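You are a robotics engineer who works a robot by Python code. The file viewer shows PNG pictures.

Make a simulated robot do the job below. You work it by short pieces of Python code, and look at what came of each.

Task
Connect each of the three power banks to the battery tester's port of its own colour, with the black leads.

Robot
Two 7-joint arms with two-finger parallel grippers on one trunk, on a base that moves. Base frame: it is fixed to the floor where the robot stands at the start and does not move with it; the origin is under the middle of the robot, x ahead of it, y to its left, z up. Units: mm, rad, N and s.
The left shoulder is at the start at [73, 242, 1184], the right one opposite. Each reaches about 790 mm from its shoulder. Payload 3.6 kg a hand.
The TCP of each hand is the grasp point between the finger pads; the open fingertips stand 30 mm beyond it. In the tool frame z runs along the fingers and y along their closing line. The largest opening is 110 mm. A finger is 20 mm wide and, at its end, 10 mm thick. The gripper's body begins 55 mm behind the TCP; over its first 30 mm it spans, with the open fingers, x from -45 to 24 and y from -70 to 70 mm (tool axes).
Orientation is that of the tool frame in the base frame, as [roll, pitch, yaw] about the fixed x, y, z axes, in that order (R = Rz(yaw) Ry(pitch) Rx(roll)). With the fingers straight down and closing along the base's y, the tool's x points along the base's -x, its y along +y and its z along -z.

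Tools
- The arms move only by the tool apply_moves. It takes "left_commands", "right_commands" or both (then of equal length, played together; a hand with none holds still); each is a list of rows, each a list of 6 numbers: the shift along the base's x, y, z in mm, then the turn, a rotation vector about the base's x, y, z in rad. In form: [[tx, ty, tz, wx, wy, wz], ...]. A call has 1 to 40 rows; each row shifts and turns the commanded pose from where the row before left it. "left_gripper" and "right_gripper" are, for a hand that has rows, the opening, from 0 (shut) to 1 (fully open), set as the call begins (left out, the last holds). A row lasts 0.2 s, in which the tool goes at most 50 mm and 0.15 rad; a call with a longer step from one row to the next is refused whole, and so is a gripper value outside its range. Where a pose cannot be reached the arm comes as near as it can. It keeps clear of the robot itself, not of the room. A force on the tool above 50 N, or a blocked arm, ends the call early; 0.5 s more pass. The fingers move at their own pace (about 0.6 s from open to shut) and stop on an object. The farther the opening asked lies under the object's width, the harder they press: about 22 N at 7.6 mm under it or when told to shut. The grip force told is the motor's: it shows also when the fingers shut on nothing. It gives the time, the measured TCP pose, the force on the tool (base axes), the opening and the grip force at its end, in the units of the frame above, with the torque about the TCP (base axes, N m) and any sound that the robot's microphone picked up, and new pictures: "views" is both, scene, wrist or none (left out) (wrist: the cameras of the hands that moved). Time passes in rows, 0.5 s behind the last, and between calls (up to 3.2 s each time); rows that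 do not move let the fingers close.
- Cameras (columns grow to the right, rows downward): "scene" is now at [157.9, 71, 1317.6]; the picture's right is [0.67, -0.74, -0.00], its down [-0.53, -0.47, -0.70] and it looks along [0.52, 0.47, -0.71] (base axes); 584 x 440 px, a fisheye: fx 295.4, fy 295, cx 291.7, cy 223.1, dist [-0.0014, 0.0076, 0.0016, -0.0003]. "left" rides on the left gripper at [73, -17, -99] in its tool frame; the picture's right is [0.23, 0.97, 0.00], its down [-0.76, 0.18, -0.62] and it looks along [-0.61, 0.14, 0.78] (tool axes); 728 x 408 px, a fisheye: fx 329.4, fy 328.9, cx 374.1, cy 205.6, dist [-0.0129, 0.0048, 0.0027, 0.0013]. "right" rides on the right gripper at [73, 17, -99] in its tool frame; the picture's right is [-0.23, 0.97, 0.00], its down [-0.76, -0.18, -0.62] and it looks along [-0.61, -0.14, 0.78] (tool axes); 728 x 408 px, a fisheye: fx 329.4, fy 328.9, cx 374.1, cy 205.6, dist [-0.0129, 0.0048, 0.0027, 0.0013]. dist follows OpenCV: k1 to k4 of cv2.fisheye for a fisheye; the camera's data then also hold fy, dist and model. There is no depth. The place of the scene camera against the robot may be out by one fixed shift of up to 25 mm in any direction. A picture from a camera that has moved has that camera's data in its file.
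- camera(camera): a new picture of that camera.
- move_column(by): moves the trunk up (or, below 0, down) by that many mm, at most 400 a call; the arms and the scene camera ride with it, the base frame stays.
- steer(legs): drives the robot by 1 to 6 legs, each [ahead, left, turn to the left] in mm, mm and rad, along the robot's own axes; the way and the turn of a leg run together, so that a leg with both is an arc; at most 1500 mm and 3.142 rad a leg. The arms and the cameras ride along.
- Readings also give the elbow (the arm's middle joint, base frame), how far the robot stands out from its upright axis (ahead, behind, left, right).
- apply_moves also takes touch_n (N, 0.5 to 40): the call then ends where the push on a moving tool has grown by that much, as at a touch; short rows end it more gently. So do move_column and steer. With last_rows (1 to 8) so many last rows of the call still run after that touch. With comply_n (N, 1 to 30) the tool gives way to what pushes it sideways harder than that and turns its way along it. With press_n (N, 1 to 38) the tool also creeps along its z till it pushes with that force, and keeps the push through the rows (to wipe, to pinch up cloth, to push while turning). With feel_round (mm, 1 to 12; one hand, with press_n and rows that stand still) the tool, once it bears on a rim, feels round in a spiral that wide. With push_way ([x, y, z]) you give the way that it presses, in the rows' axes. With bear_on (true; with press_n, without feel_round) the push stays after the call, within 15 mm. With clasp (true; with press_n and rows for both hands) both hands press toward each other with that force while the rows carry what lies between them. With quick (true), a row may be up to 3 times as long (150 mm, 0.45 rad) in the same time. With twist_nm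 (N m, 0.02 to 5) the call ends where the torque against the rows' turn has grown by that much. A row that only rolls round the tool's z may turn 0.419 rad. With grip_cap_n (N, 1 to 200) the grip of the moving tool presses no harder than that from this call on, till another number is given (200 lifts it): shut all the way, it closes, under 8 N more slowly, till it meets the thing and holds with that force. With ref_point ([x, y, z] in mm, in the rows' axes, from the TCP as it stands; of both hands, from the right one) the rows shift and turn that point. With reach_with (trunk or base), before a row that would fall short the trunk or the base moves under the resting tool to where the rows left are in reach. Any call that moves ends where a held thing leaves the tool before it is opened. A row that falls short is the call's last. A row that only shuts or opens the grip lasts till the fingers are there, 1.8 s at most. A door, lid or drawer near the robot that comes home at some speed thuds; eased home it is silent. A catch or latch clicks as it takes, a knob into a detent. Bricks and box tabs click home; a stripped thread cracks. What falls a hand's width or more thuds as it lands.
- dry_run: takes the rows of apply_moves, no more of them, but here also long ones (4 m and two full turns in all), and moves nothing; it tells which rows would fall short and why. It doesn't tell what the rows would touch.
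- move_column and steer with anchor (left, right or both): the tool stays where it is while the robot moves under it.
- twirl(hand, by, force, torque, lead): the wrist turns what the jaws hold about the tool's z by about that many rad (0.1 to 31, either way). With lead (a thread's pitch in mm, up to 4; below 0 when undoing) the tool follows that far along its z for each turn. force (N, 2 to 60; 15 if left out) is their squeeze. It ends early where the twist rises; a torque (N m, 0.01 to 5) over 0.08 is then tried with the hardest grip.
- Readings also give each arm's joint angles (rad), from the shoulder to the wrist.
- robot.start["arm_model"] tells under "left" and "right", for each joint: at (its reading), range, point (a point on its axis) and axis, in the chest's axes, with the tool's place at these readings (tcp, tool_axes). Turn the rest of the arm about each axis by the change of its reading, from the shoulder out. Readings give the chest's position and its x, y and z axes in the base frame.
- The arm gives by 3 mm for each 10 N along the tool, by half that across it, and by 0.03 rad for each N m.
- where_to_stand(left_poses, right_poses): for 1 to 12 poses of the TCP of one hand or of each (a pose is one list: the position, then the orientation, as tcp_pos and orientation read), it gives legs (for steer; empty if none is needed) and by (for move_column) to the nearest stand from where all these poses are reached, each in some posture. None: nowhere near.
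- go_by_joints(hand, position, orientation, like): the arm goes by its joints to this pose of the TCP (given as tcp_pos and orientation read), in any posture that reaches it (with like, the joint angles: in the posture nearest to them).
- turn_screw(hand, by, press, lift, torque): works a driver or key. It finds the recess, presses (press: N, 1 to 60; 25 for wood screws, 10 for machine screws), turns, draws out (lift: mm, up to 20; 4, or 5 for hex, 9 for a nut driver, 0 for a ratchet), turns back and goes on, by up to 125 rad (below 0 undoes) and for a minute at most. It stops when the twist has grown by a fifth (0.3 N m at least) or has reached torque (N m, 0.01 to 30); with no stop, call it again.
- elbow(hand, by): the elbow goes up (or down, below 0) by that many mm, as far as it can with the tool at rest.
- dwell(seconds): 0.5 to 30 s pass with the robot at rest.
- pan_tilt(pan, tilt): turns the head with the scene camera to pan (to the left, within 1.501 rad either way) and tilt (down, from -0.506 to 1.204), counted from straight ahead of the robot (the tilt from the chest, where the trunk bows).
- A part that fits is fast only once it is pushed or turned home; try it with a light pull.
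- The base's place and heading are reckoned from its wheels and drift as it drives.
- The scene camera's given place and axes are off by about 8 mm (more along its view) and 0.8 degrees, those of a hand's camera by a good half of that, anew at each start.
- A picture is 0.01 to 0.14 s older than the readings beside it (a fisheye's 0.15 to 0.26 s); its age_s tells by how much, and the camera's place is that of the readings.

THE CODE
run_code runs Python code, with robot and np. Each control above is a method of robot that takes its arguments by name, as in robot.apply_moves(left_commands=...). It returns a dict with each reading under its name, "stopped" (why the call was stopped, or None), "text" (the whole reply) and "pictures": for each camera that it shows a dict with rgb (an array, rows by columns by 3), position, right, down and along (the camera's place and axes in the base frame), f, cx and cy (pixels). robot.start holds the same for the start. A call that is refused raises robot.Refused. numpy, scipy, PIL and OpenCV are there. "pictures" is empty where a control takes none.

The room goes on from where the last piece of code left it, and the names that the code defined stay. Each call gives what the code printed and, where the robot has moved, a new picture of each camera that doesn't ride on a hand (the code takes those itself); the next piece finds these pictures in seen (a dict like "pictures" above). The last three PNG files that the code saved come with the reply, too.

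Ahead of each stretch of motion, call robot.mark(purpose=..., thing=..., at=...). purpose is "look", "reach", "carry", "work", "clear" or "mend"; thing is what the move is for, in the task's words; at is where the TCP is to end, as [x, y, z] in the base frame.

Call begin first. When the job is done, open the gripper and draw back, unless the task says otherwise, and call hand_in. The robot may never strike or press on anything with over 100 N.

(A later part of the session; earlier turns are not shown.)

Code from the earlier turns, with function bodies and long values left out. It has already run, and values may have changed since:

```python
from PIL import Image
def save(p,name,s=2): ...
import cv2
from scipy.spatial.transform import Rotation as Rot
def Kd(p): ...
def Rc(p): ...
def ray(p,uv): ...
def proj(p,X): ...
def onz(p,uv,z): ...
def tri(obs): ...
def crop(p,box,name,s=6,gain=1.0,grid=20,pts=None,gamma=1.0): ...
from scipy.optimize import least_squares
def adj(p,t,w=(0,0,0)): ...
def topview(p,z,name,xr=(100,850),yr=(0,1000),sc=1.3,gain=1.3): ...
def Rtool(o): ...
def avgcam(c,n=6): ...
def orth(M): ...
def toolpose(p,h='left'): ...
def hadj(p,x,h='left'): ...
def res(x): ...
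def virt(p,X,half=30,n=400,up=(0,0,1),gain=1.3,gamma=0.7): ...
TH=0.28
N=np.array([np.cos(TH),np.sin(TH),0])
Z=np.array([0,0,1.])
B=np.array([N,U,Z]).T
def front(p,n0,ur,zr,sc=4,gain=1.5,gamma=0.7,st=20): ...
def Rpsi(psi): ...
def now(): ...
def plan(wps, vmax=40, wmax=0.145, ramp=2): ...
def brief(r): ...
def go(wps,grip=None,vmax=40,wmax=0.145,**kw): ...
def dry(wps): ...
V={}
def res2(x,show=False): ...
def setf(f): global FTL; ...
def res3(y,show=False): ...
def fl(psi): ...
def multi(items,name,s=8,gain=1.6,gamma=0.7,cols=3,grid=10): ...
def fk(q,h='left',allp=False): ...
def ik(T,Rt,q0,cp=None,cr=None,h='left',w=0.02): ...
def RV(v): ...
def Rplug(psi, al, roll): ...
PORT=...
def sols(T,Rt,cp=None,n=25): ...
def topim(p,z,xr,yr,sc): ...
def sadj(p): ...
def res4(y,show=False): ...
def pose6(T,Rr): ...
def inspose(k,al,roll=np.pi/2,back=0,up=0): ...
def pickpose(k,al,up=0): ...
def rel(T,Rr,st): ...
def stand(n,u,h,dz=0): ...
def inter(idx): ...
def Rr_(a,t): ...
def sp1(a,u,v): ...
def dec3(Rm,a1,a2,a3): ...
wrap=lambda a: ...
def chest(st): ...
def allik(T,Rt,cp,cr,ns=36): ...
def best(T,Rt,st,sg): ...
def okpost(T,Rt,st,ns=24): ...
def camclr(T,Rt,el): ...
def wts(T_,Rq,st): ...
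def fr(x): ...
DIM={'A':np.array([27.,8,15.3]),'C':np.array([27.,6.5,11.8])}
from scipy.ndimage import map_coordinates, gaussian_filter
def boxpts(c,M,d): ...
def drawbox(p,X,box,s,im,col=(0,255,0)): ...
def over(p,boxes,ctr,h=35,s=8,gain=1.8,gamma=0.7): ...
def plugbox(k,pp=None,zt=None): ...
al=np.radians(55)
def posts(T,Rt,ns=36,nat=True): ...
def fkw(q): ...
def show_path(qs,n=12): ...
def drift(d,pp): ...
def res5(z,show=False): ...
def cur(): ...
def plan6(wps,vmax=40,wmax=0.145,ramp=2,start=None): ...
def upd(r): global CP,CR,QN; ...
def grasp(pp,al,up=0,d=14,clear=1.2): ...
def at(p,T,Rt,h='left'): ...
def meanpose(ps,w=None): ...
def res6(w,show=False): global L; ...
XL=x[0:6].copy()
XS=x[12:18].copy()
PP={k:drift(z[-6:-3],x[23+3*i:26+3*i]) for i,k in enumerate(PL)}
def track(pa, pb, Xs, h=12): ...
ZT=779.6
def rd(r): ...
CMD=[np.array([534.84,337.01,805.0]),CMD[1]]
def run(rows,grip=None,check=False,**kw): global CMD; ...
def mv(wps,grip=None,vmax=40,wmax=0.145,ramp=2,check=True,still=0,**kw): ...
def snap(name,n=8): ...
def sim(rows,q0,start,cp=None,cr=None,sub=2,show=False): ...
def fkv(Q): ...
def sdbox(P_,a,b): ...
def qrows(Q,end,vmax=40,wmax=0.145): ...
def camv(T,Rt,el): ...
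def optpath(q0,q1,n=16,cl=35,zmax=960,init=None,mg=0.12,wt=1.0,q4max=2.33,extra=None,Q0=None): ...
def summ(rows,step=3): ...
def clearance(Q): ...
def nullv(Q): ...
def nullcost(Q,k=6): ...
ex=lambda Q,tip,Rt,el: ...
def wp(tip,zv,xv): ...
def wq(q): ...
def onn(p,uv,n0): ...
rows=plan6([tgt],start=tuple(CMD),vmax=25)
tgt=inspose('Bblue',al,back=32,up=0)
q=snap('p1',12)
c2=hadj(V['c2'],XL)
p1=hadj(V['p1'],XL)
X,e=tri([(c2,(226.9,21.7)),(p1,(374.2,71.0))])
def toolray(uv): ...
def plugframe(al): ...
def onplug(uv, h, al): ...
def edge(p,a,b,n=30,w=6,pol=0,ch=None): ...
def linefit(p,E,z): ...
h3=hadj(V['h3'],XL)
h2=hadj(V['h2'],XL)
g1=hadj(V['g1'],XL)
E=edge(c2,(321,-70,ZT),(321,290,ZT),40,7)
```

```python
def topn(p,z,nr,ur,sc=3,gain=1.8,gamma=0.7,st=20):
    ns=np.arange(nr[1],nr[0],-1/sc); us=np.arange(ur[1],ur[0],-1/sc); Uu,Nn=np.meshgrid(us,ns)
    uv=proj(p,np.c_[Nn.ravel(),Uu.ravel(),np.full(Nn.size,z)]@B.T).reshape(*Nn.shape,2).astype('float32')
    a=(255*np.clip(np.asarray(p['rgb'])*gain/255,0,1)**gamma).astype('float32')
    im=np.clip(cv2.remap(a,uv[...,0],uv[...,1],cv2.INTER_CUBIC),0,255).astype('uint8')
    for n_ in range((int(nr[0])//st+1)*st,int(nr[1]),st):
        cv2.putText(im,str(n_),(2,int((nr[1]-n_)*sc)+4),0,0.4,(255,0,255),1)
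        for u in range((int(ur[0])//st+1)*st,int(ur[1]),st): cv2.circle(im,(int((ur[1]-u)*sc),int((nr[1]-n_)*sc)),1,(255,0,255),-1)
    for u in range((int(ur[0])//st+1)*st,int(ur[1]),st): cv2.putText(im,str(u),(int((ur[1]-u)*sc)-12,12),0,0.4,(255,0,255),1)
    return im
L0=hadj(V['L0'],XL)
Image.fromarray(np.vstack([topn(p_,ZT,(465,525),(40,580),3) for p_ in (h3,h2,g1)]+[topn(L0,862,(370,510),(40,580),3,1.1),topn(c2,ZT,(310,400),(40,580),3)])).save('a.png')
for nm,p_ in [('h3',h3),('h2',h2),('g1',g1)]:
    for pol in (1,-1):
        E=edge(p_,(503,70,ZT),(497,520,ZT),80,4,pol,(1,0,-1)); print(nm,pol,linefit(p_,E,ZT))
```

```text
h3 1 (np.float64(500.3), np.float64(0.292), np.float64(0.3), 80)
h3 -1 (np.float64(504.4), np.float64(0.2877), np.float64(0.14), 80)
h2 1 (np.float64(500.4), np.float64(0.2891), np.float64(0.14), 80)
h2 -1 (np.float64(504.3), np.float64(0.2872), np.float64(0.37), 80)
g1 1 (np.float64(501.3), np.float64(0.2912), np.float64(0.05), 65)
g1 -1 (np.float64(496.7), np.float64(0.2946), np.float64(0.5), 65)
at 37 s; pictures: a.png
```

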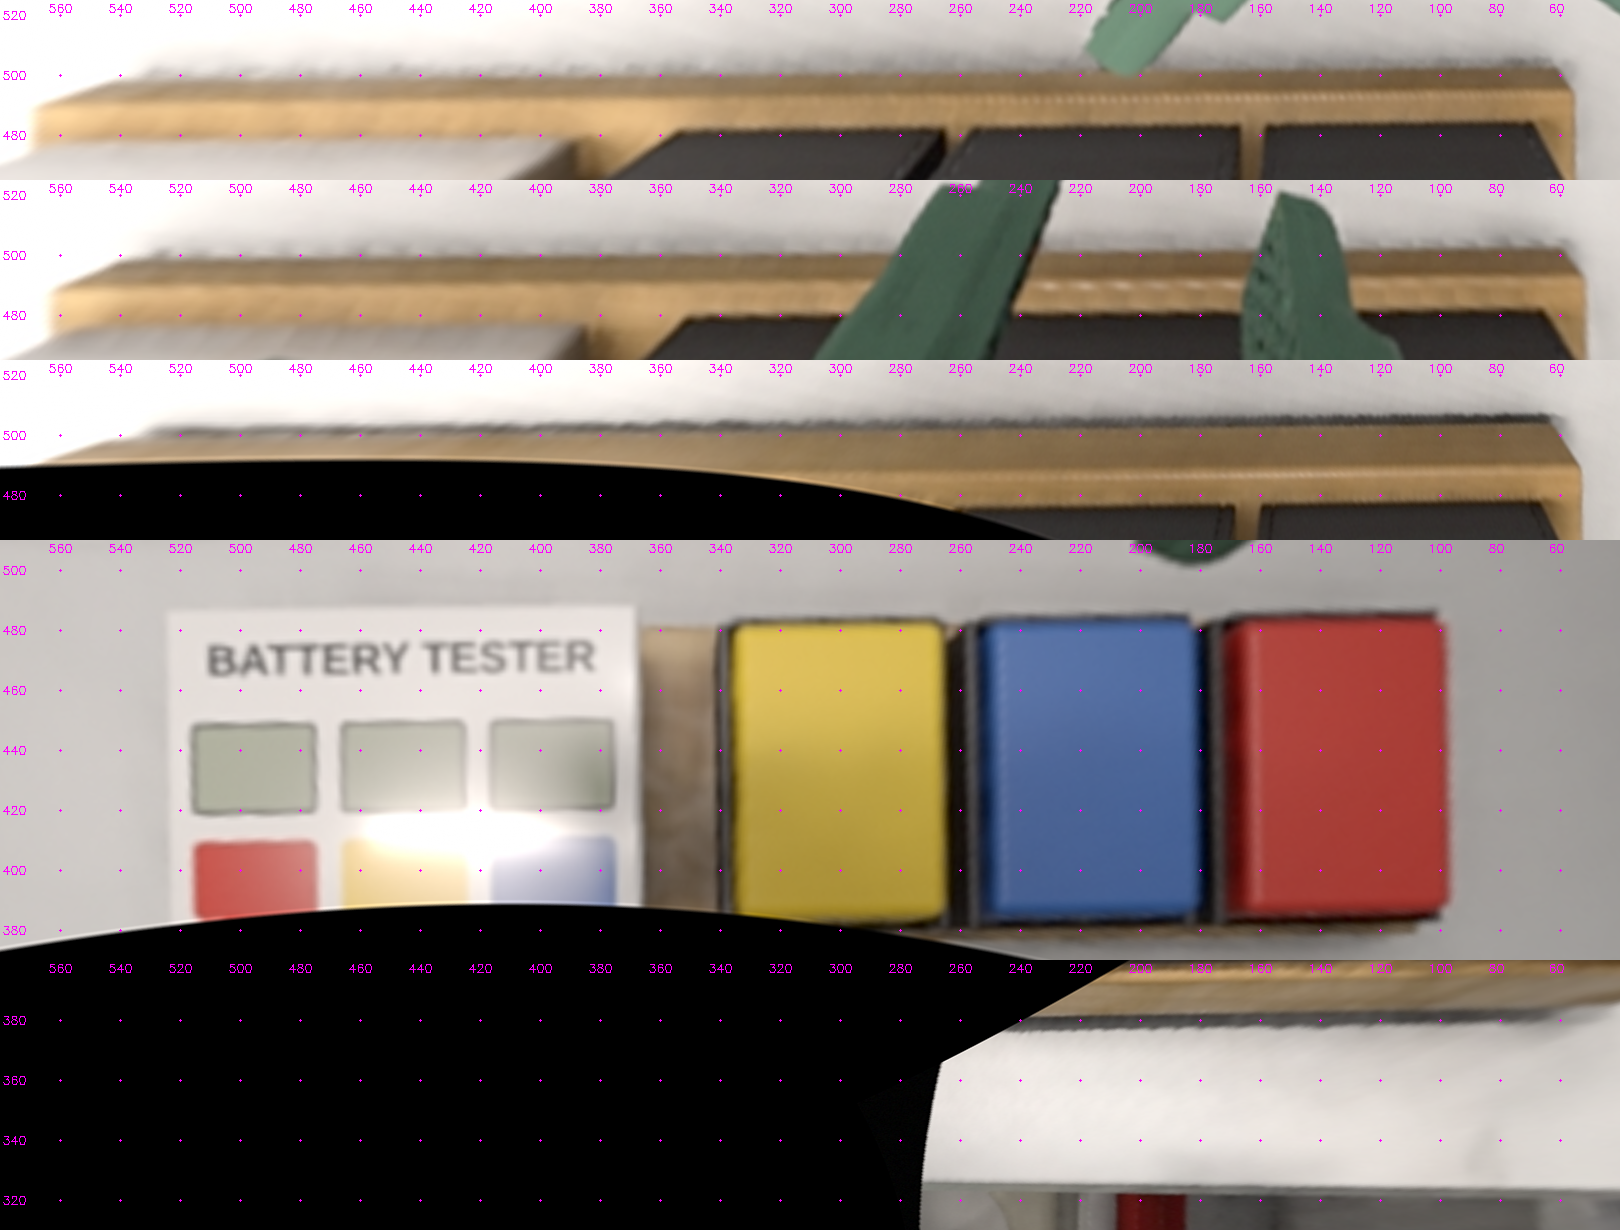

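```python
TH2=0.290; N2=fl(TH2)[0]; U2=fl(TH2)[1]
import re
def run(rows,grip=None,check=False,**kw):
    global CMD
    rows=[[float(v) for v in w] for w in rows]
    if check:
        t=robot.dry_run(left_commands=rows)['text']
        if 'every row is in reach' not in t: print('NOT MOVED',len(rows),t); raise RuntimeError('out of reach')
    if grip is not None: kw['left_gripper']=grip/110
    r=robot.apply_moves(left_commands=rows,**kw); brief(r); upd(r)
    T,Rt=CMD; path=[(T,Rt)]
    for w in rows:
        w=np.array(w)
        for j in range(20): T=T+w[:3]/20; Rt=RV(w[3:]/20)@Rt; path.append((T,Rt))
    c=cur(); mp=meanpose([c,rd(r)],[1,2])
    if 'press_n' in kw or 'comply_n' in kw: T=mp[0]
    elif r['stopped']: T,Rt=min(path,key=lambda p:np.linalg.norm(p[0]-mp[0])+100*np.linalg.norm(p[1]-mp[1]))
    CMD=[T,Rt]; print('rows',len(rows),'CMD nuz',T@B,'meas-cmd',(c[0]-T)@B,(rd(r)[0]-T)@B,'mrad',1000*Rot.from_matrix(mp[1]@Rt.T).as_rotvec()@B,'F nuz',np.array(r.get('left_mean force',r['left_contact_force']))@B)
    return r
def brief(r):
    print({k.replace('left_',''):r[k] for k in ['stopped','time','left_contact_force','left_moment','left_width','left_joint angles','left_elbow'] if k in r})
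    ex={k:v for k,v in r.items() if k not in robot.start and not k.startswith(('stopped in','left joints allow','right_mean'))}
    if ex: print(ex)
def tiptool(ahead,h,y,al):
    f,u=plugframe(al); return np.array([0,y,30])+ahead*f+h*u
TIP=tiptool(27.9,-2.0,-0.38,al)
def cmdview(name): return hadj(at(V[name],*CMD),XL)
Pp=B@onn(cmdview('p1'),(374.2,71.0),387); print(Pp@B)
RI=Rplug(TH2,al,np.pi/2)
def tippose(P_,s): return P_+s*N2-RI@TIP,RI
robot.mark(purpose='work',thing='wide plug of the first black lead, into the blue power bank',at=list(map(float,tippose(Pp,9)[0])))
r=mv([tippose(Pp,-3)],vmax=10); snap('p2',12); q=cmdview('p2')
def tipcorn(P_,w,h): return [P_+a*w/2*U2+b*h/2*Z for a in (1,-1) for b in (1,-1)]
crop(q,(345,70,405,130),'a.png',14,3,10,proj(q,tipcorn(CMD[0]+CMD[1]@TIP+3*N2,12,4.5)),gamma=0.7)
```

```text
[387.   205.65 823.14]
{'stopped': None, 'time': 38.2, 'contact_force': [0.1, 0.1, 0.0], 'moment': [-0.01, -0.02, 0.0], 'width': 8.0, 'joint angles': [-0.171, 0.757, -1.632, 1.93, -1.07, -2.246, 1.169], 'elbow': [222.7, 582.0, 948.2]}
rows 4 CMD nuz [331.34 224.3  823.52] meas-cmd [ 0.03 -0.68  1.68] [ 0.91 -0.3   1.28] mrad [-1.32 -1.63 -3.93] F nuz [0.12 0.07 0.  ]
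at 38 s; pictures: scene, a.png
```

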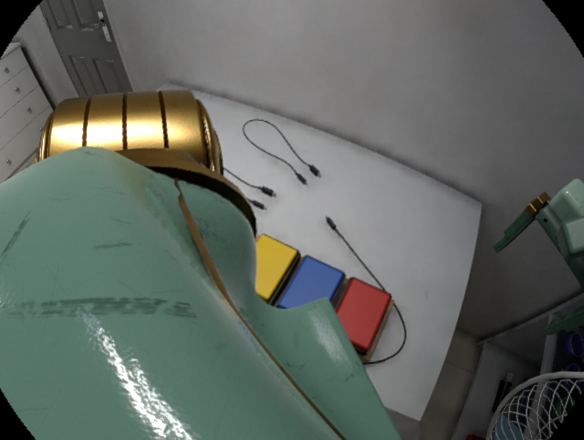

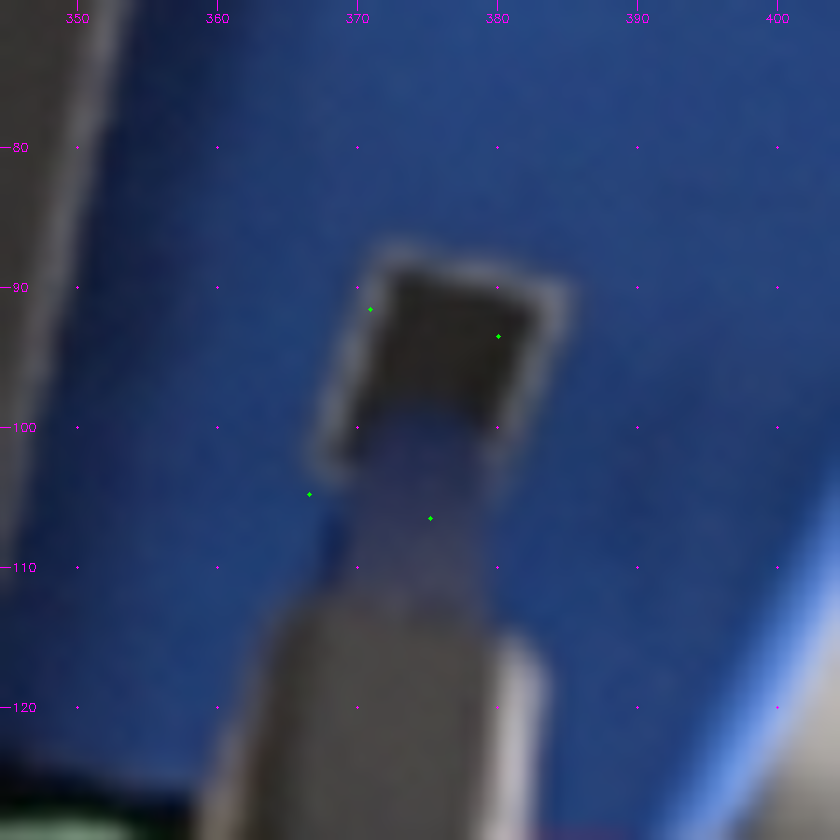

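```python
print(onn(q,(375.6,96.8),387),onn(q,(375.6,96.8),388),(CMD[0]+CMD[1]@TIP)@B)
def row(n=0,u=0,z=0): return list(n*N2+u*U2+z*Z)+[0,0,0]
r=run([row(1.5,0.7,0.8)]+[row(1)]*13,touch_n=5)
snap('p3',8); q=cmdview('p3'); print('tip',(CMD[0]+CMD[1]@TIP)@B)
crop(q,(345,70,405,130),'a.png',14,3,10,gamma=0.7)
```

```text
[387.   208.17 823.87] [388.   206.81 824.02] [384.   205.62 823.14]
{'stopped': "stopped in row 8 (left hand): the force on the tool changed by as much as was asked; the commanded pose now lies on the row's line, as far along as the tool got", 'time': 40.4, 'contact_force': [-1.3, 0.3, 0.2], 'moment': [0.03, 0.02, -0.02], 'width': 8.0, 'joint angles': [-0.166, 0.771, -1.627, 1.941, -1.07, -2.238, 1.171], 'elbow': [227.4, 586.2, 953.4]}
rows 14 CMD nuz [337.13 225.06 824.32] meas-cmd [-0.07  0.97  0.54] [ 0.01  0.04 -1.02] mrad [-0.83 -1.06 -4.37] F nuz [-1.17  0.65  0.2 ]
tip [389.79 206.38 823.94]
at 40 s; pictures: scene, a.png
```

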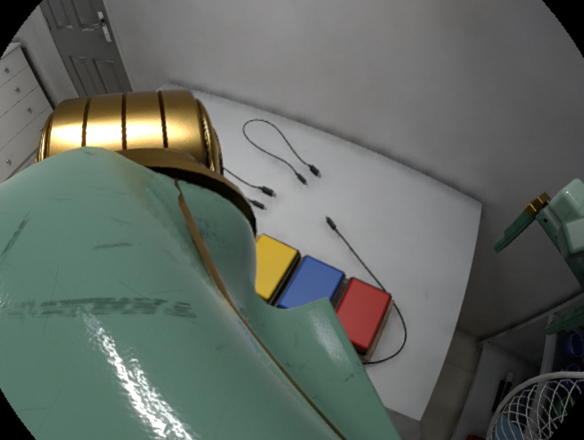

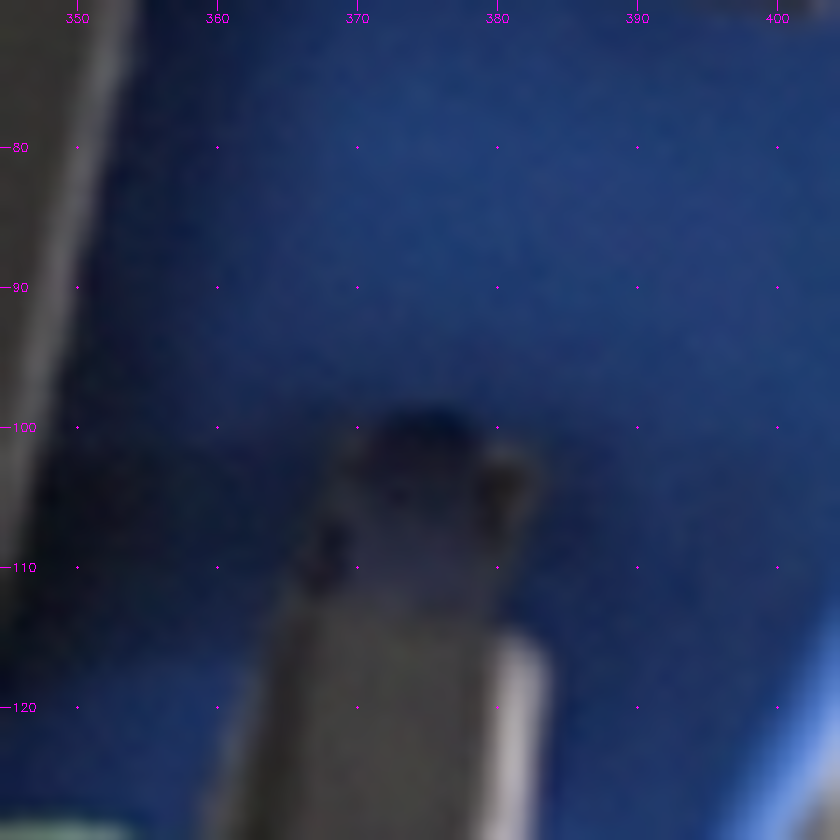

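```python
snap('p3',24); q=cmdview('p3'); tp=(CMD[0]+CMD[1]@TIP)@B
for uv in [(373.5,108.3),(383.7,101),(374.5,98.3)]: print(onn(q,uv,tp[0])-tp)
a=front(q,tp[0],(165,245),(800,845),12,4,0.7,10)
b=front(hadj(V['p2'],XL),389,(165,245),(800,845),12,4,0.7,10)
Image.fromarray(np.vstack([a,b])).save('a.png')
```

```text
[ 0.   -3.36  1.2 ]
[0.   4.64 4.64]
[0.   5.25 0.  ]
at 40 s; pictures: a.png
```

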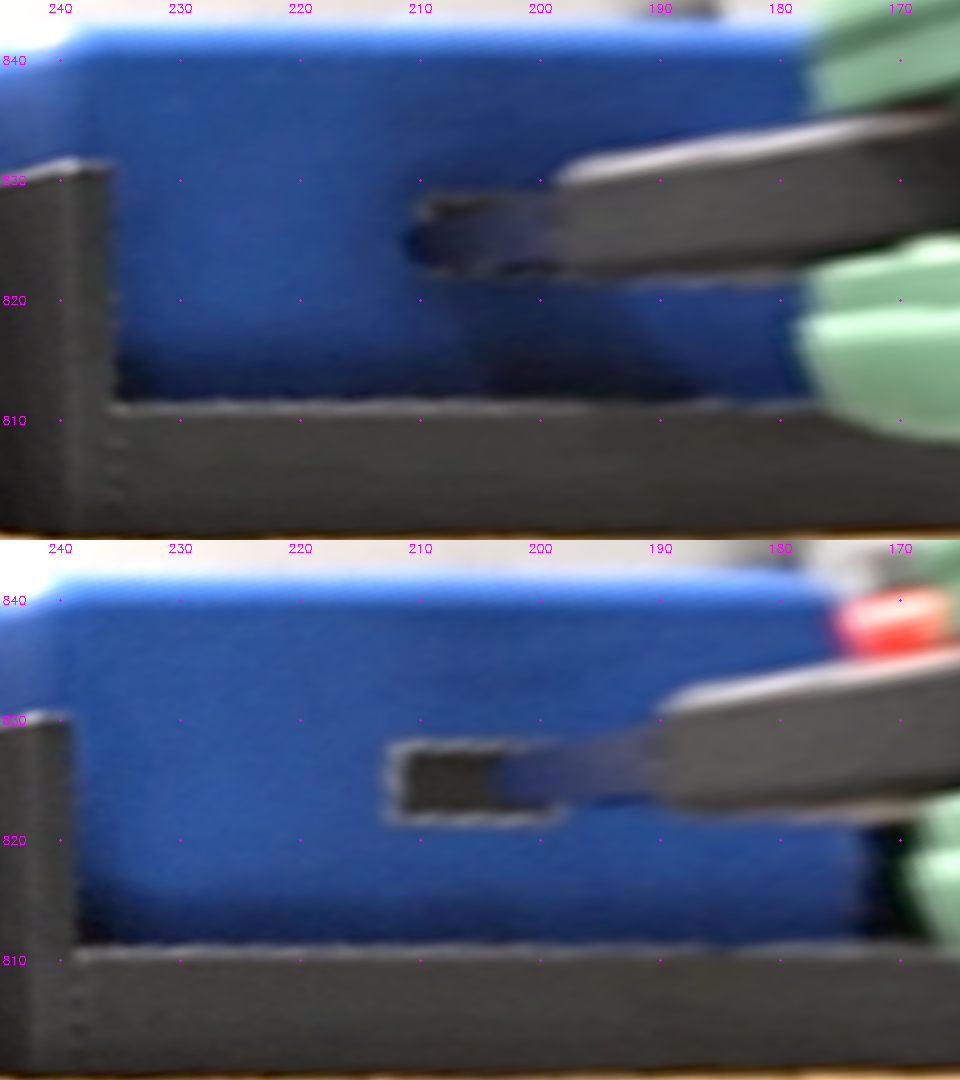

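```python
r=run([row(-1.5,-1.0,0.3),row(0,-2.2,0.5),row(0.5)]+[row(1)]*12,touch_n=6)
snap('p4',16); q=cmdview('p4'); tp=(CMD[0]+CMD[1]@TIP)@B; print('tip',tp)
crop(q,(345,80,405,140),'a.png',14,4,10,gamma=0.7)
Image.fromarray(front(q,389.5,(165,245),(800,845),12,4,0.7,10)).save('b.png')
```

```text
{'stopped': "stopped in row 10 (left hand): the force on the tool changed by as much as was asked; the commanded pose now lies on the row's line, as far along as the tool got", 'time': 43.0, 'contact_force': [0.1, 0.4, -2.9], 'moment': [-0.01, 0.07, -0.01], 'width': 8.0, 'joint angles': [-0.161, 0.773, -1.623, 1.957, -1.066, -2.224, 1.152], 'elbow': [230.7, 588.7, 949.0]}
rows 15 CMD nuz [339.36 221.88 825.12] meas-cmd [ 0.01 -0.89  1.28] [0.02 0.17 0.08] mrad [ 2.73  3.91 -0.32] F nuz [ 0.21  0.36 -2.9 ]
tip [392.02 203.2  824.74]
at 43 s; pictures: scene, a.png, b.png
```

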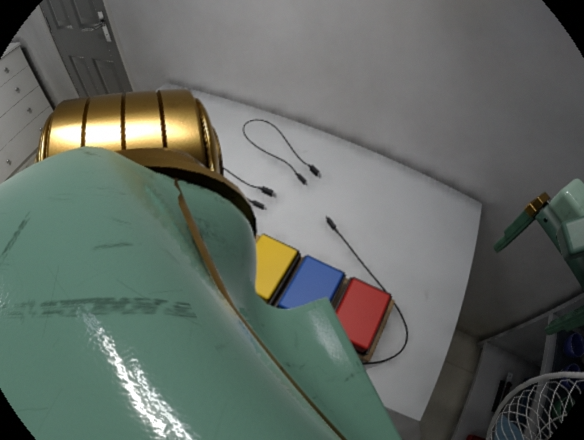

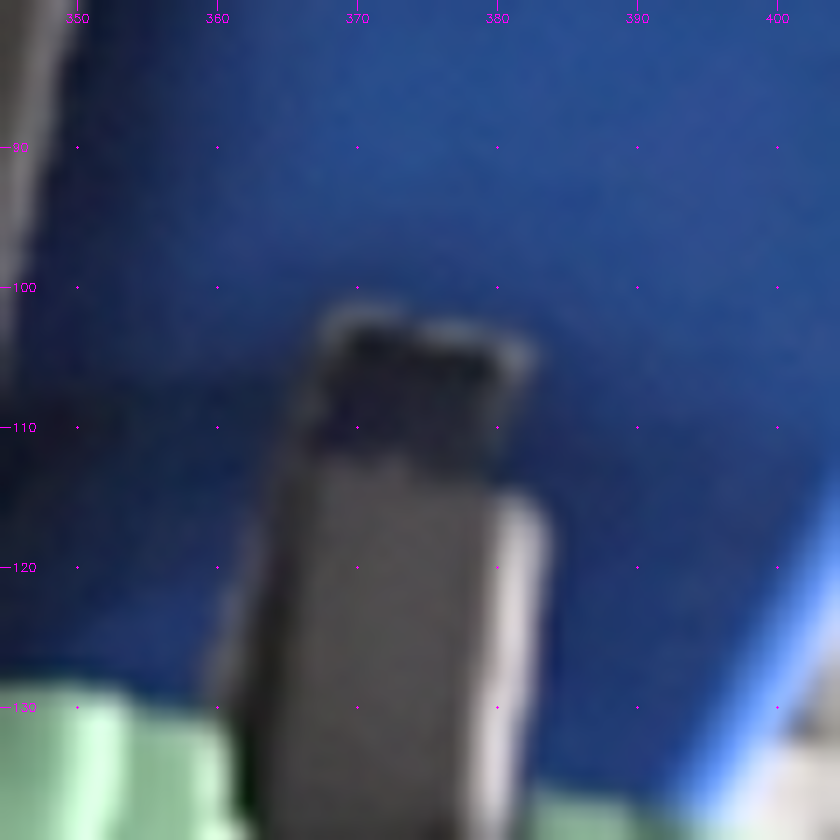

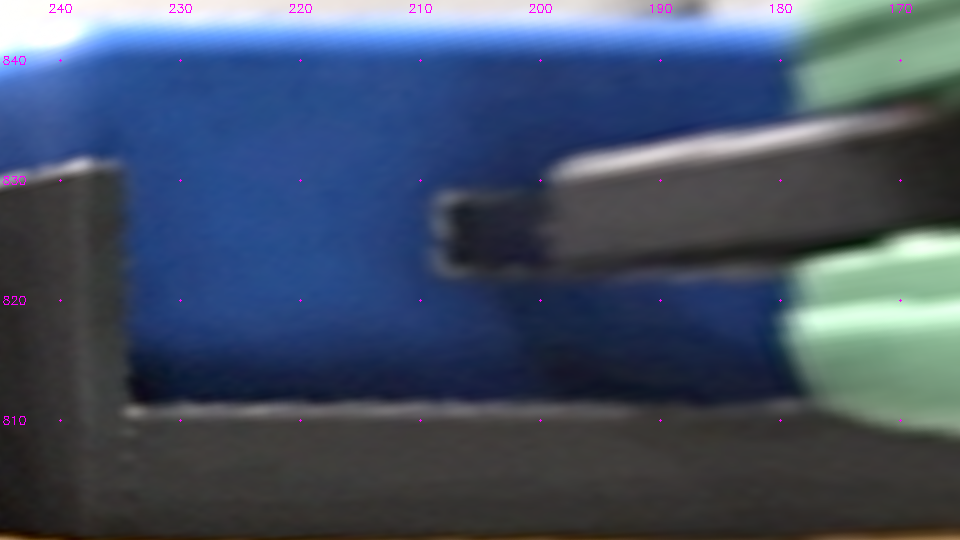

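```python
r=run([row(1.5,-0.2,-0.4),row(1.5,-0.2)]+[row(1.5)]*4+[row(1.2,-0.25)]*4,touch_n=20)
snap('p5',16); q=cmdview('p5'); tp=(CMD[0]+CMD[1]@TIP)@B; print('tip',tp)
crop(q,(345,90,405,150),'a.png',14,4,10,gamma=0.7); save(q,'left.png')
```

```text
{'stopped': None, 'time': 45.3, 'contact_force': [-18.7, -3.5, -0.8], 'moment': [-0.03, 0.04, -0.26], 'width': 8.0, 'joint angles': [-0.147, 0.798, -1.623, 1.969, -1.068, -2.201, 1.154], 'elbow': [236.8, 587.5, 958.4]}
{'heard': 'snap'}
rows 10 CMD nuz [353.17 220.62 824.72] meas-cmd [-6.81  1.37  3.71] [-6.17  2.26  0.68] mrad [  1.78   5.21 -10.38] F nuz [-18.94   1.8   -0.8 ]
tip [405.84 201.94 824.34]
at 45 s; pictures: scene, a.png, left.png
```

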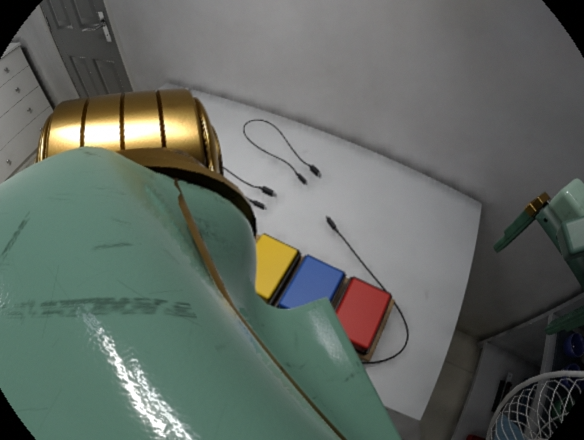

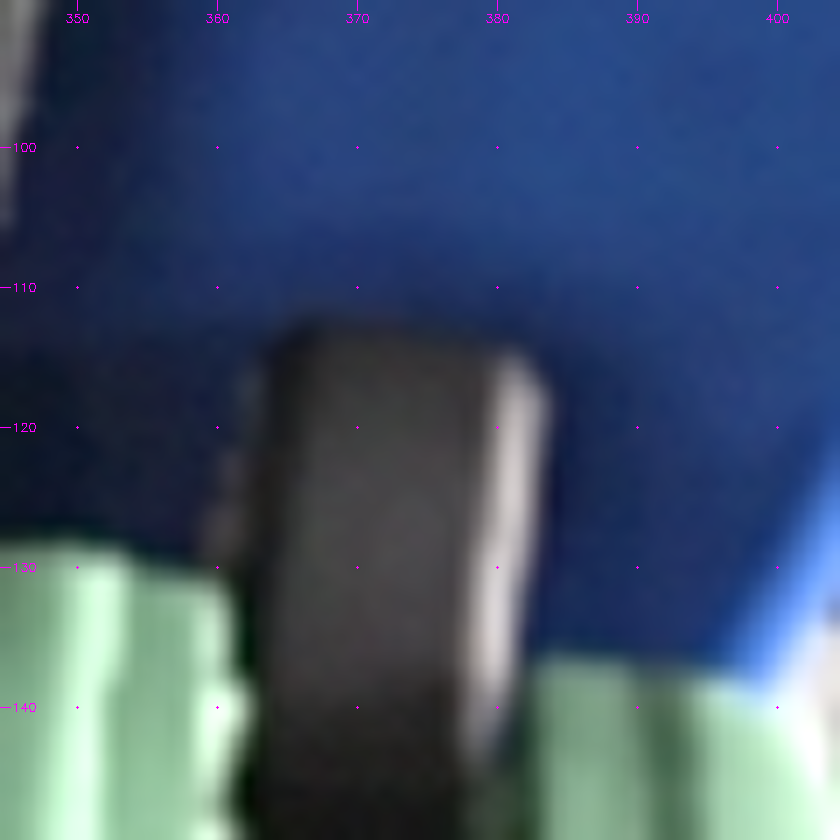

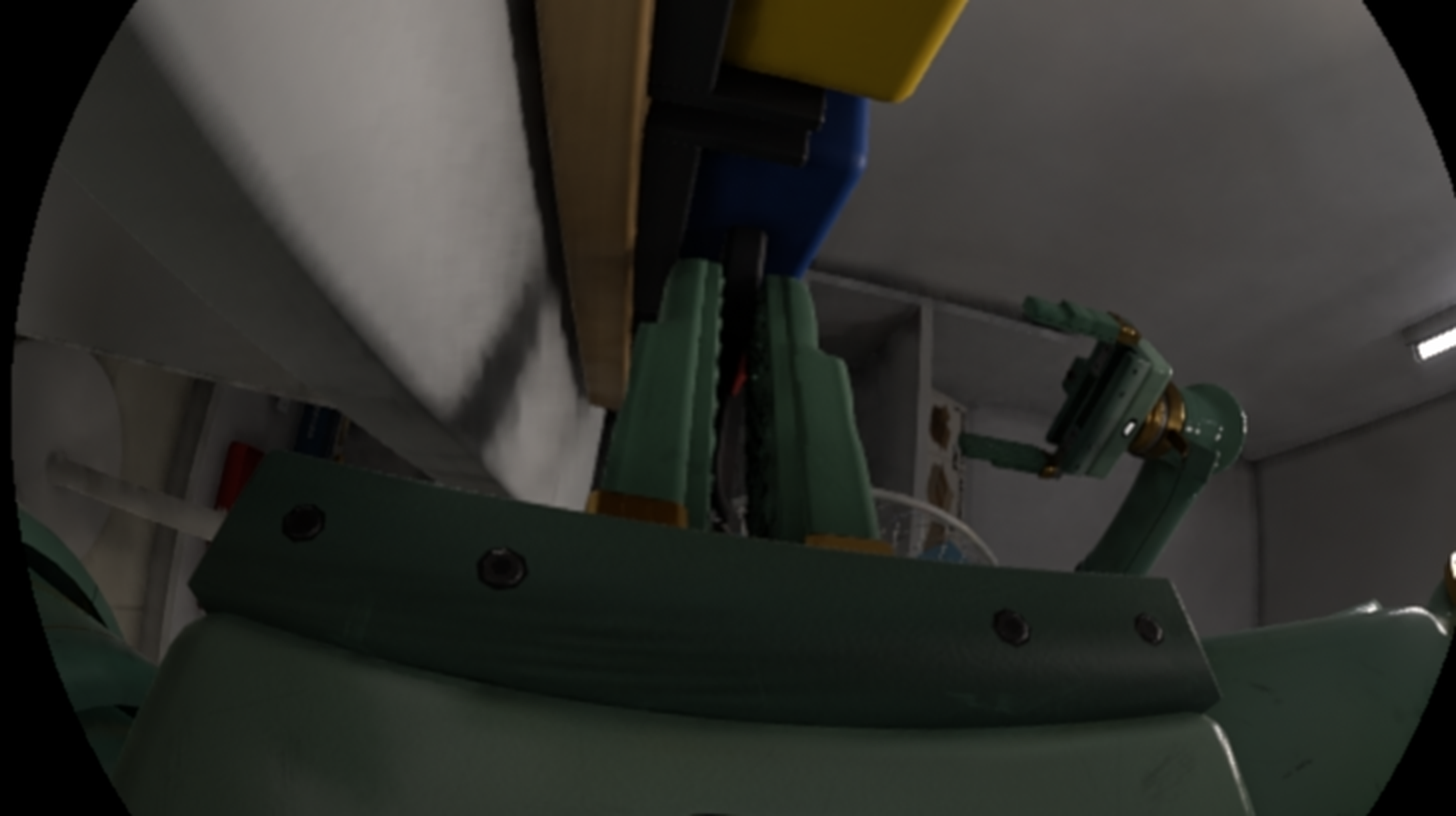

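```python
r=run([row(-4,0.8),row(-2.5,0.5),row(-1.3,0.1),row(),row()])
snap('p6',8); q=cmdview('p6'); tp=(CMD[0]+CMD[1]@TIP)@B; print('tip',tp)
crop(q,(335,60,435,150),'a.png',8,4,10,gamma=0.7)
V['S5']=avgcam('scene',12); crop(V['S5'],(300,190,420,380),'b.png',6,1.3,10)
V['R5']=avgcam('right',8); save(V['R5'],'right.png')
```

```text
{'stopped': None, 'time': 46.4, 'contact_force': [-0.7, -0.2, 0.5], 'moment': [0.01, -0.04, -0.1], 'width': 8.0, 'joint angles': [-0.154, 0.787, -1.616, 1.96, -1.072, -2.21, 1.154], 'elbow': [232.7, 587.9, 951.1]}
{'left_mean force': [-1.05, -0.94, 0.62]}
rows 5 CMD nuz [345.36 221.94 824.72] meas-cmd [-0.06 -0.16  3.07] [ 1.74  0.91 -0.82] mrad [ 0.1   0.07 -4.37] F nuz [-1.27 -0.61  0.62]
tip [398.02 203.26 824.34]
at 46 s; pictures: scene, a.png, b.png, right.png
```

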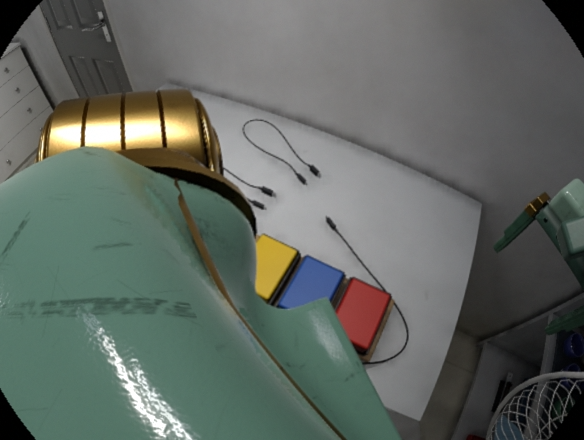

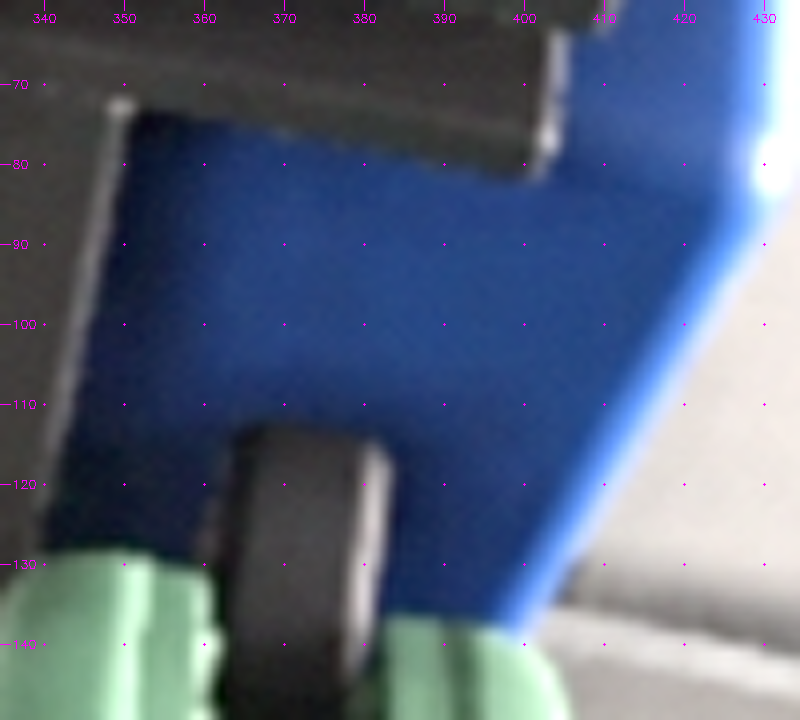

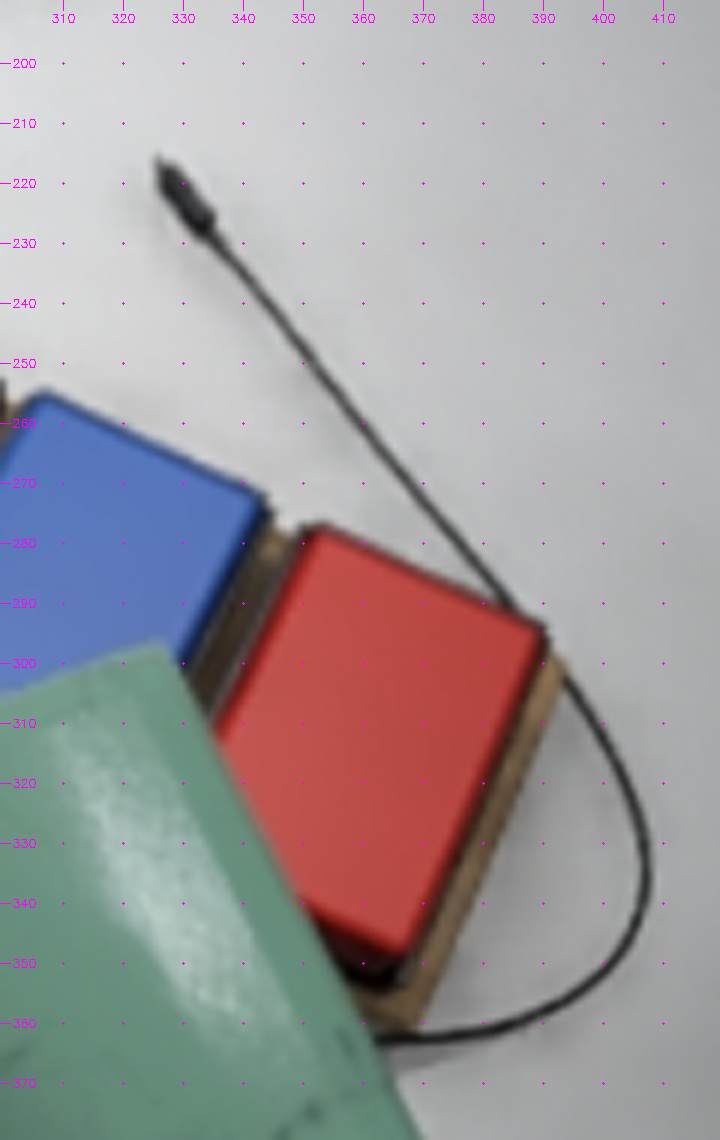

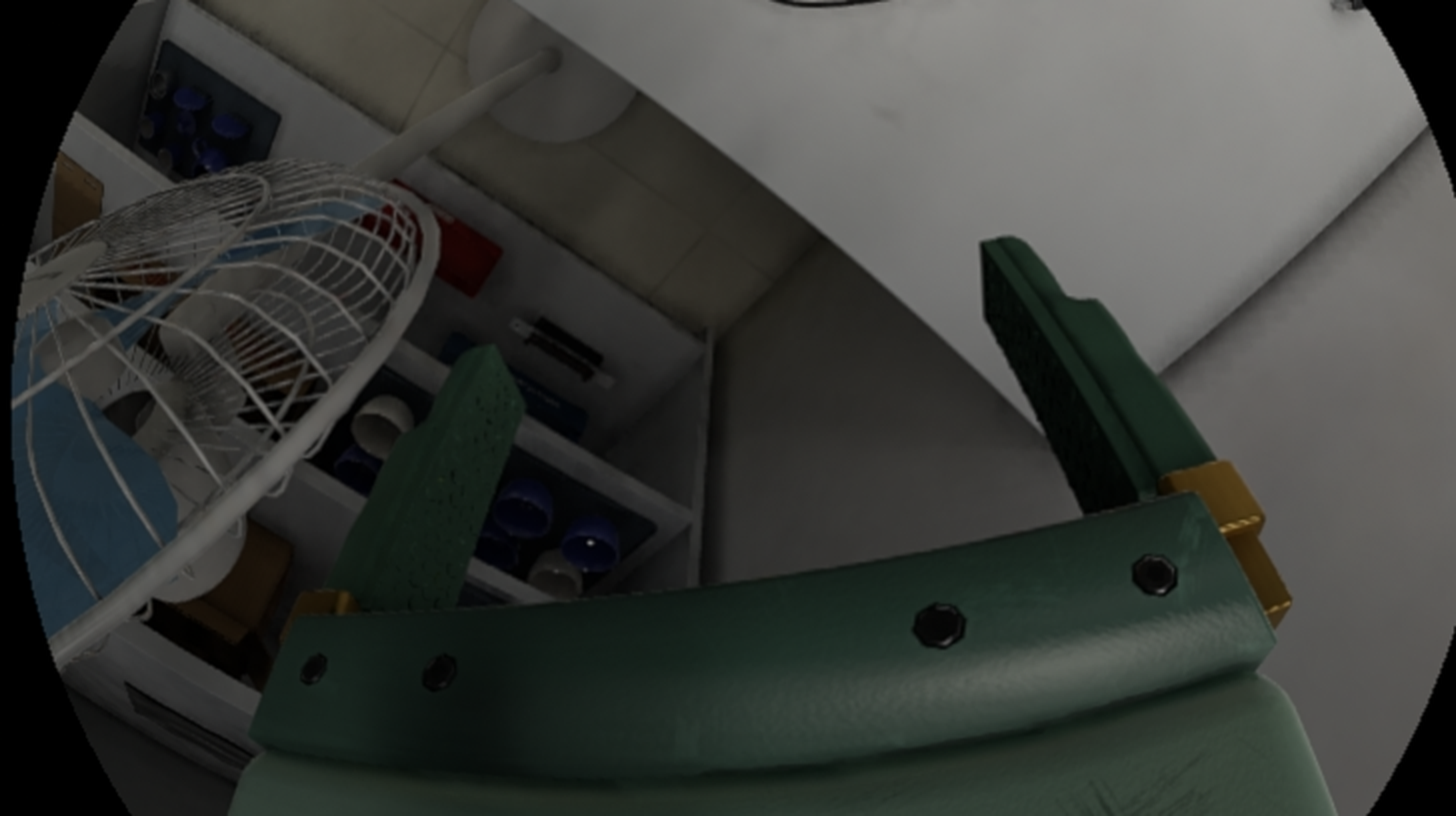

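```python
r=run([row(-0.9,0.1),row(-0.9,0.1),row(),row()])
snap('p7',8); q=cmdview('p7')
crop(q,(335,60,435,150),'a.png',8,4,10,gamma=0.7)
# scene camera refit at this stand
S3=V['S3']; ob={'A2':(267,190.5),'C2':(258,204),'A3':(313.5,170),'C3':(300.5,178.3),'C1':(335,222.3),'A1':(347.5,240)}
f_=lambda d: np.concatenate([proj(adj(S3,d[:3],d[3:]),plugbox(k).mean(0))-uv for k,uv in ob.items()]+[(d[:3]-XS[:3])/6,(d[3:]-XS[3:])/0.005])
s=least_squares(f_,XS); XS3=s.x; print(XS3,s.fun)
s5=adj(V['S5'],XS3[:3],XS3[3:])
c=onz(s5,(330.5,222.5),ZT+4); b=onz(s5,(340,234),ZT+3); b2=onz(s5,(350,247.5),ZT+2); print(c,c@B,np.arctan2(*(c-b)[1::-1]),np.arctan2(*(c-b2)[1::-1]))
for uv in [(385,290),(407,335),(390,359),(362,363)]: print(onz(s5,uv,ZT+2)@B)
ps=np.arctan2(*(c-b)[1::-1])
def flatbox(k,pp): 
    d=DIM[k[0]][[0,2,1]]; return boxpts(np.array([pp[0],pp[1],ZT+d[2]/2]),RV([0,0,pp[2]]),d)
Image.fromarray(np.hstack([over(s5,bx,c,h=16,s=16,gain=1.3) for bx in ([],[plugbox('C1',np.r_[c[:2],ps])],[flatbox('C1',np.r_[c[:2],ps])])])).save('b.png')
```

```text
{'stopped': None, 'time': 47.3, 'contact_force': [1.7, 1.1, 0.0], 'moment': [-0.03, -0.04, 0.03], 'width': 8.0, 'joint angles': [-0.159, 0.784, -1.613, 1.958, -1.072, -2.211, 1.154], 'elbow': [231.6, 587.4, 952.9]}
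{'left_mean force': [1.8, 0.69, 0.98]}
rows 4 CMD nuz [343.56 222.13 824.72] meas-cmd [ 1.25 -1.56  1.62] [0.88 1.6  0.38] mrad [-1.    0.05 -0.44] F nuz [1.92 0.17 0.98]
[ 9.92 15.87  9.4  -0.01 -0.    0.  ] [-0.4   0.31 -0.3   0.26  0.25 -0.21  0.42 -0.03  0.16 -0.17 -0.14 -0.11
 -0.3  -0.06  0.08 -0.07  0.04  0.1 ]
[517.42 400.01 783.6 ] [607.81 241.44 783.6 ] 1.3662352396172612 1.3385537822417155
[521.28  81.82 781.6 ]
[456.52   8.15 781.6 ]
[401.37  21.25 781.6 ]
[373.55  65.71 781.6 ]
at 47 s; pictures: scene, a.png, b.png
```

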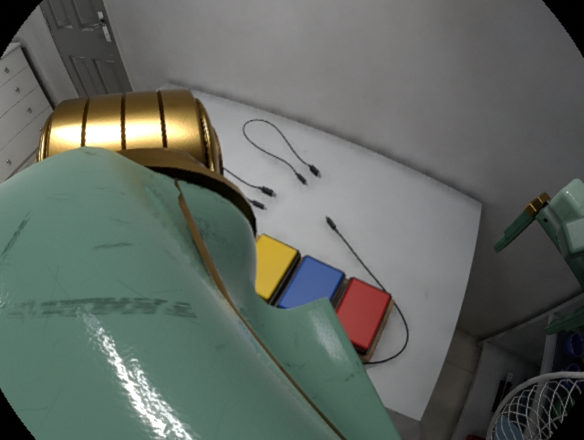

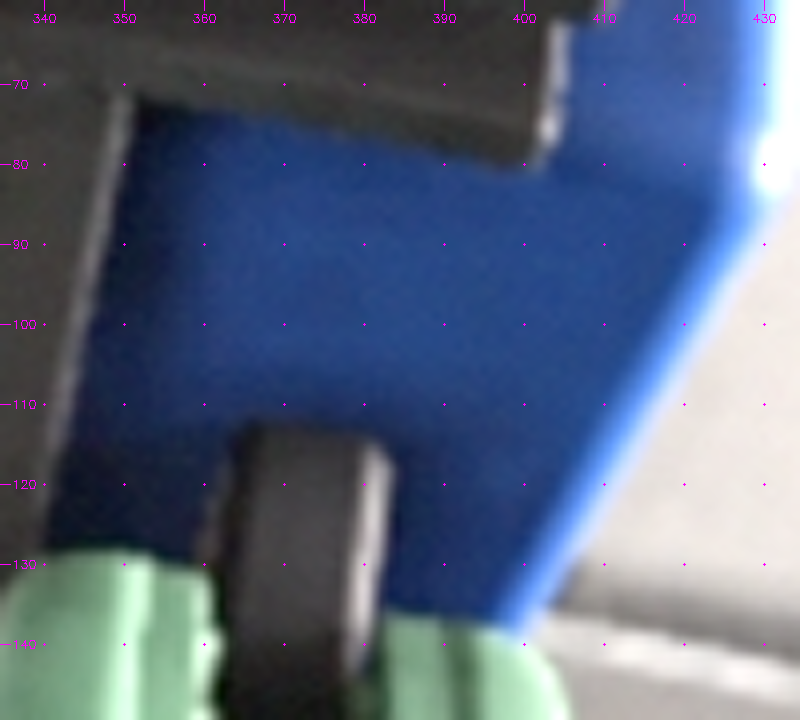

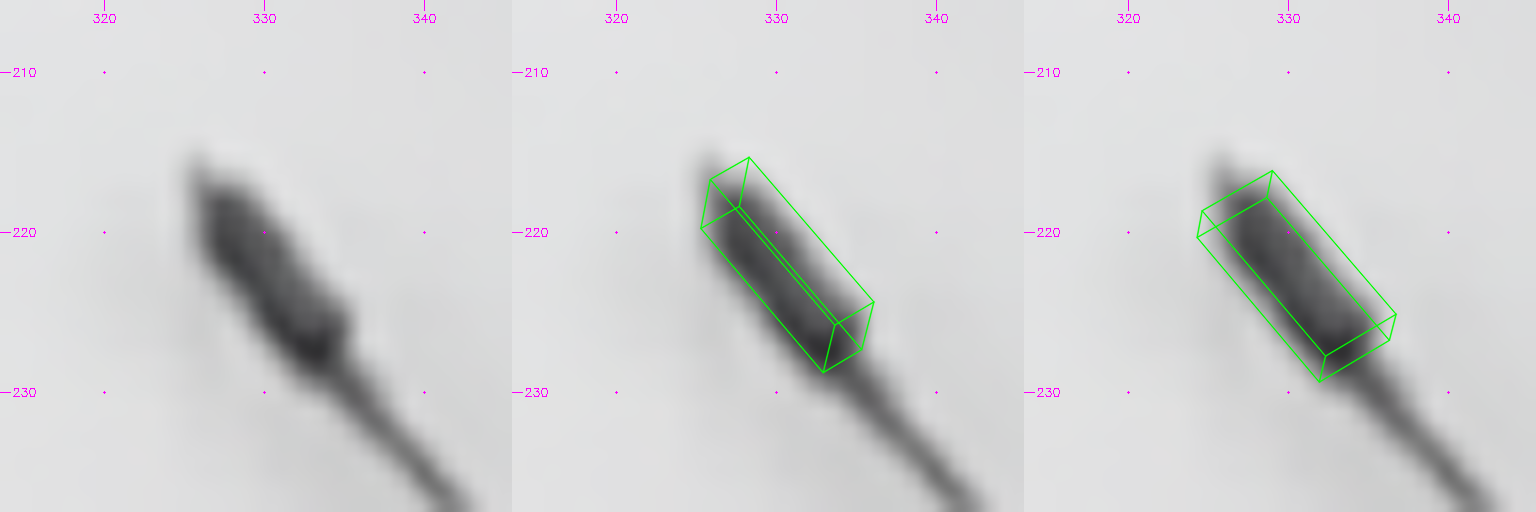

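```python
c=onz(s5,(330.5,222.7),ZT+5.6); PP['C1']=np.r_[c[:2],1.375]
for up in (60,0):
    for s_ in posts(*grasp(PP['C1'],al,up,16),nat=False):
        if s_[0]>0.05: print(up,round(s_[0],2),s_[1],s_[2].round(),round(s_[3]),clearance(s_[1][None])[0][0,3:].round())
for s_ in posts(*inspose('Tblue',al,back=10),nat=False):
    if s_[0]>0.05: print('T',round(s_[0],2),s_[1],s_[2].round(),round(s_[3]))
```

```text
60 0.12 [ 1.79  0.56 -2.45  2.05  2.13 -2.19  0.94] [ 632.  249. 1182.] 68 [ 95.  43.  50. 142.  67.  80. 160. 207. 150.]
60 0.29 [ 1.67  0.66 -2.28  2.05  2.21 -2.45  1.07] [ 634.  279. 1152.] 54 [ 95.  43.  50. 142.  67.  80. 158. 194. 143.]
60 0.12 [ 1.79  0.56 -2.45  2.05 -2.56  2.19  2.54] [ 632.  249. 1182.] 68 [ 95.  43.  50. 142.  67.  80. 160. 207. 150.]
0 0.05 [ 1.66  0.46 -2.51  1.89  1.98 -2.01  0.85] [ 625.  223. 1144.] 79 [ 40.  -4.  24.  88.  19.  22. 167. 160.  98.]
0 0.21 [ 1.56  0.57 -2.35  1.89  2.   -2.23  0.93] [ 627.  254. 1120.] 67 [ 40.  -4.  24.  88.  19.  22. 165. 150.  92.]
0 0.4 [ 1.43  0.65 -2.17  1.89  2.06 -2.47  1.03] [ 623.  283. 1094.] 53 [ 40.  -4.  24.  88.  19.  22. 169. 137.  86.]
0 0.09 [ 1.28  0.72 -1.96  1.89  2.19 -2.78  1.21] [ 613.  309. 1066.] 40 [ 40.  -4.  24.  88.  19.  22. 179. 122.  78.]
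0 0.05 [ 1.66  0.46 -2.51  1.89 -2.49  2.01  2.66] [ 625.  223. 1144.] 79 [ 40.  -4.  24.  88.  19.  22. 167. 160.  98.]
0 0.14 [ 1.56  0.57 -2.35  1.89 -2.72  2.22  2.49] [ 627.  254. 1120.] 67 [ 40.  -4.  24.  88.  19.  22. 165. 150.  92.]
T 0.31 [-0.68  0.98 -1.28  1.68 -1.01 -2.55  1.89] [ 359.  576. 1045.] 98
T 0.27 [-0.88  0.93 -1.    1.68 -1.27 -2.33  1.79] [ 331.  586. 1064.] 104
T 0.12 [-1.03  0.85 -0.76  1.68 -1.48 -2.14  1.75] [ 300.  592. 1080.] 109
T 0.31 [ 2.46  2.16  1.86  1.68 -1.01 -2.55  1.89] [ 359.  576. 1045.] 98
T 0.35 [ 2.26  2.21  2.15  1.68 -1.27 -2.33  1.79] [ 331.  586. 1064.] 104
T 0.18 [ 2.11  2.29  2.39  1.68 -1.48 -2.14  1.75] [ 300.  592. 1080.] 109
T 0.12 [-1.03  0.85 -0.76  1.68  0.18  2.14 -2.87] [ 300.  592. 1080.] 109
T 0.06 [-1.09 -0.31  0.65  1.68 -0.91  1.64 -1.4 ] [  53.  403. 1064.] 115
T 0.13 [ 2.11  2.29  2.39  1.68  0.18  2.14 -2.87] [ 300.  592. 1080.] 109
at 47 s; pictures: none, as the robot has not moved
```

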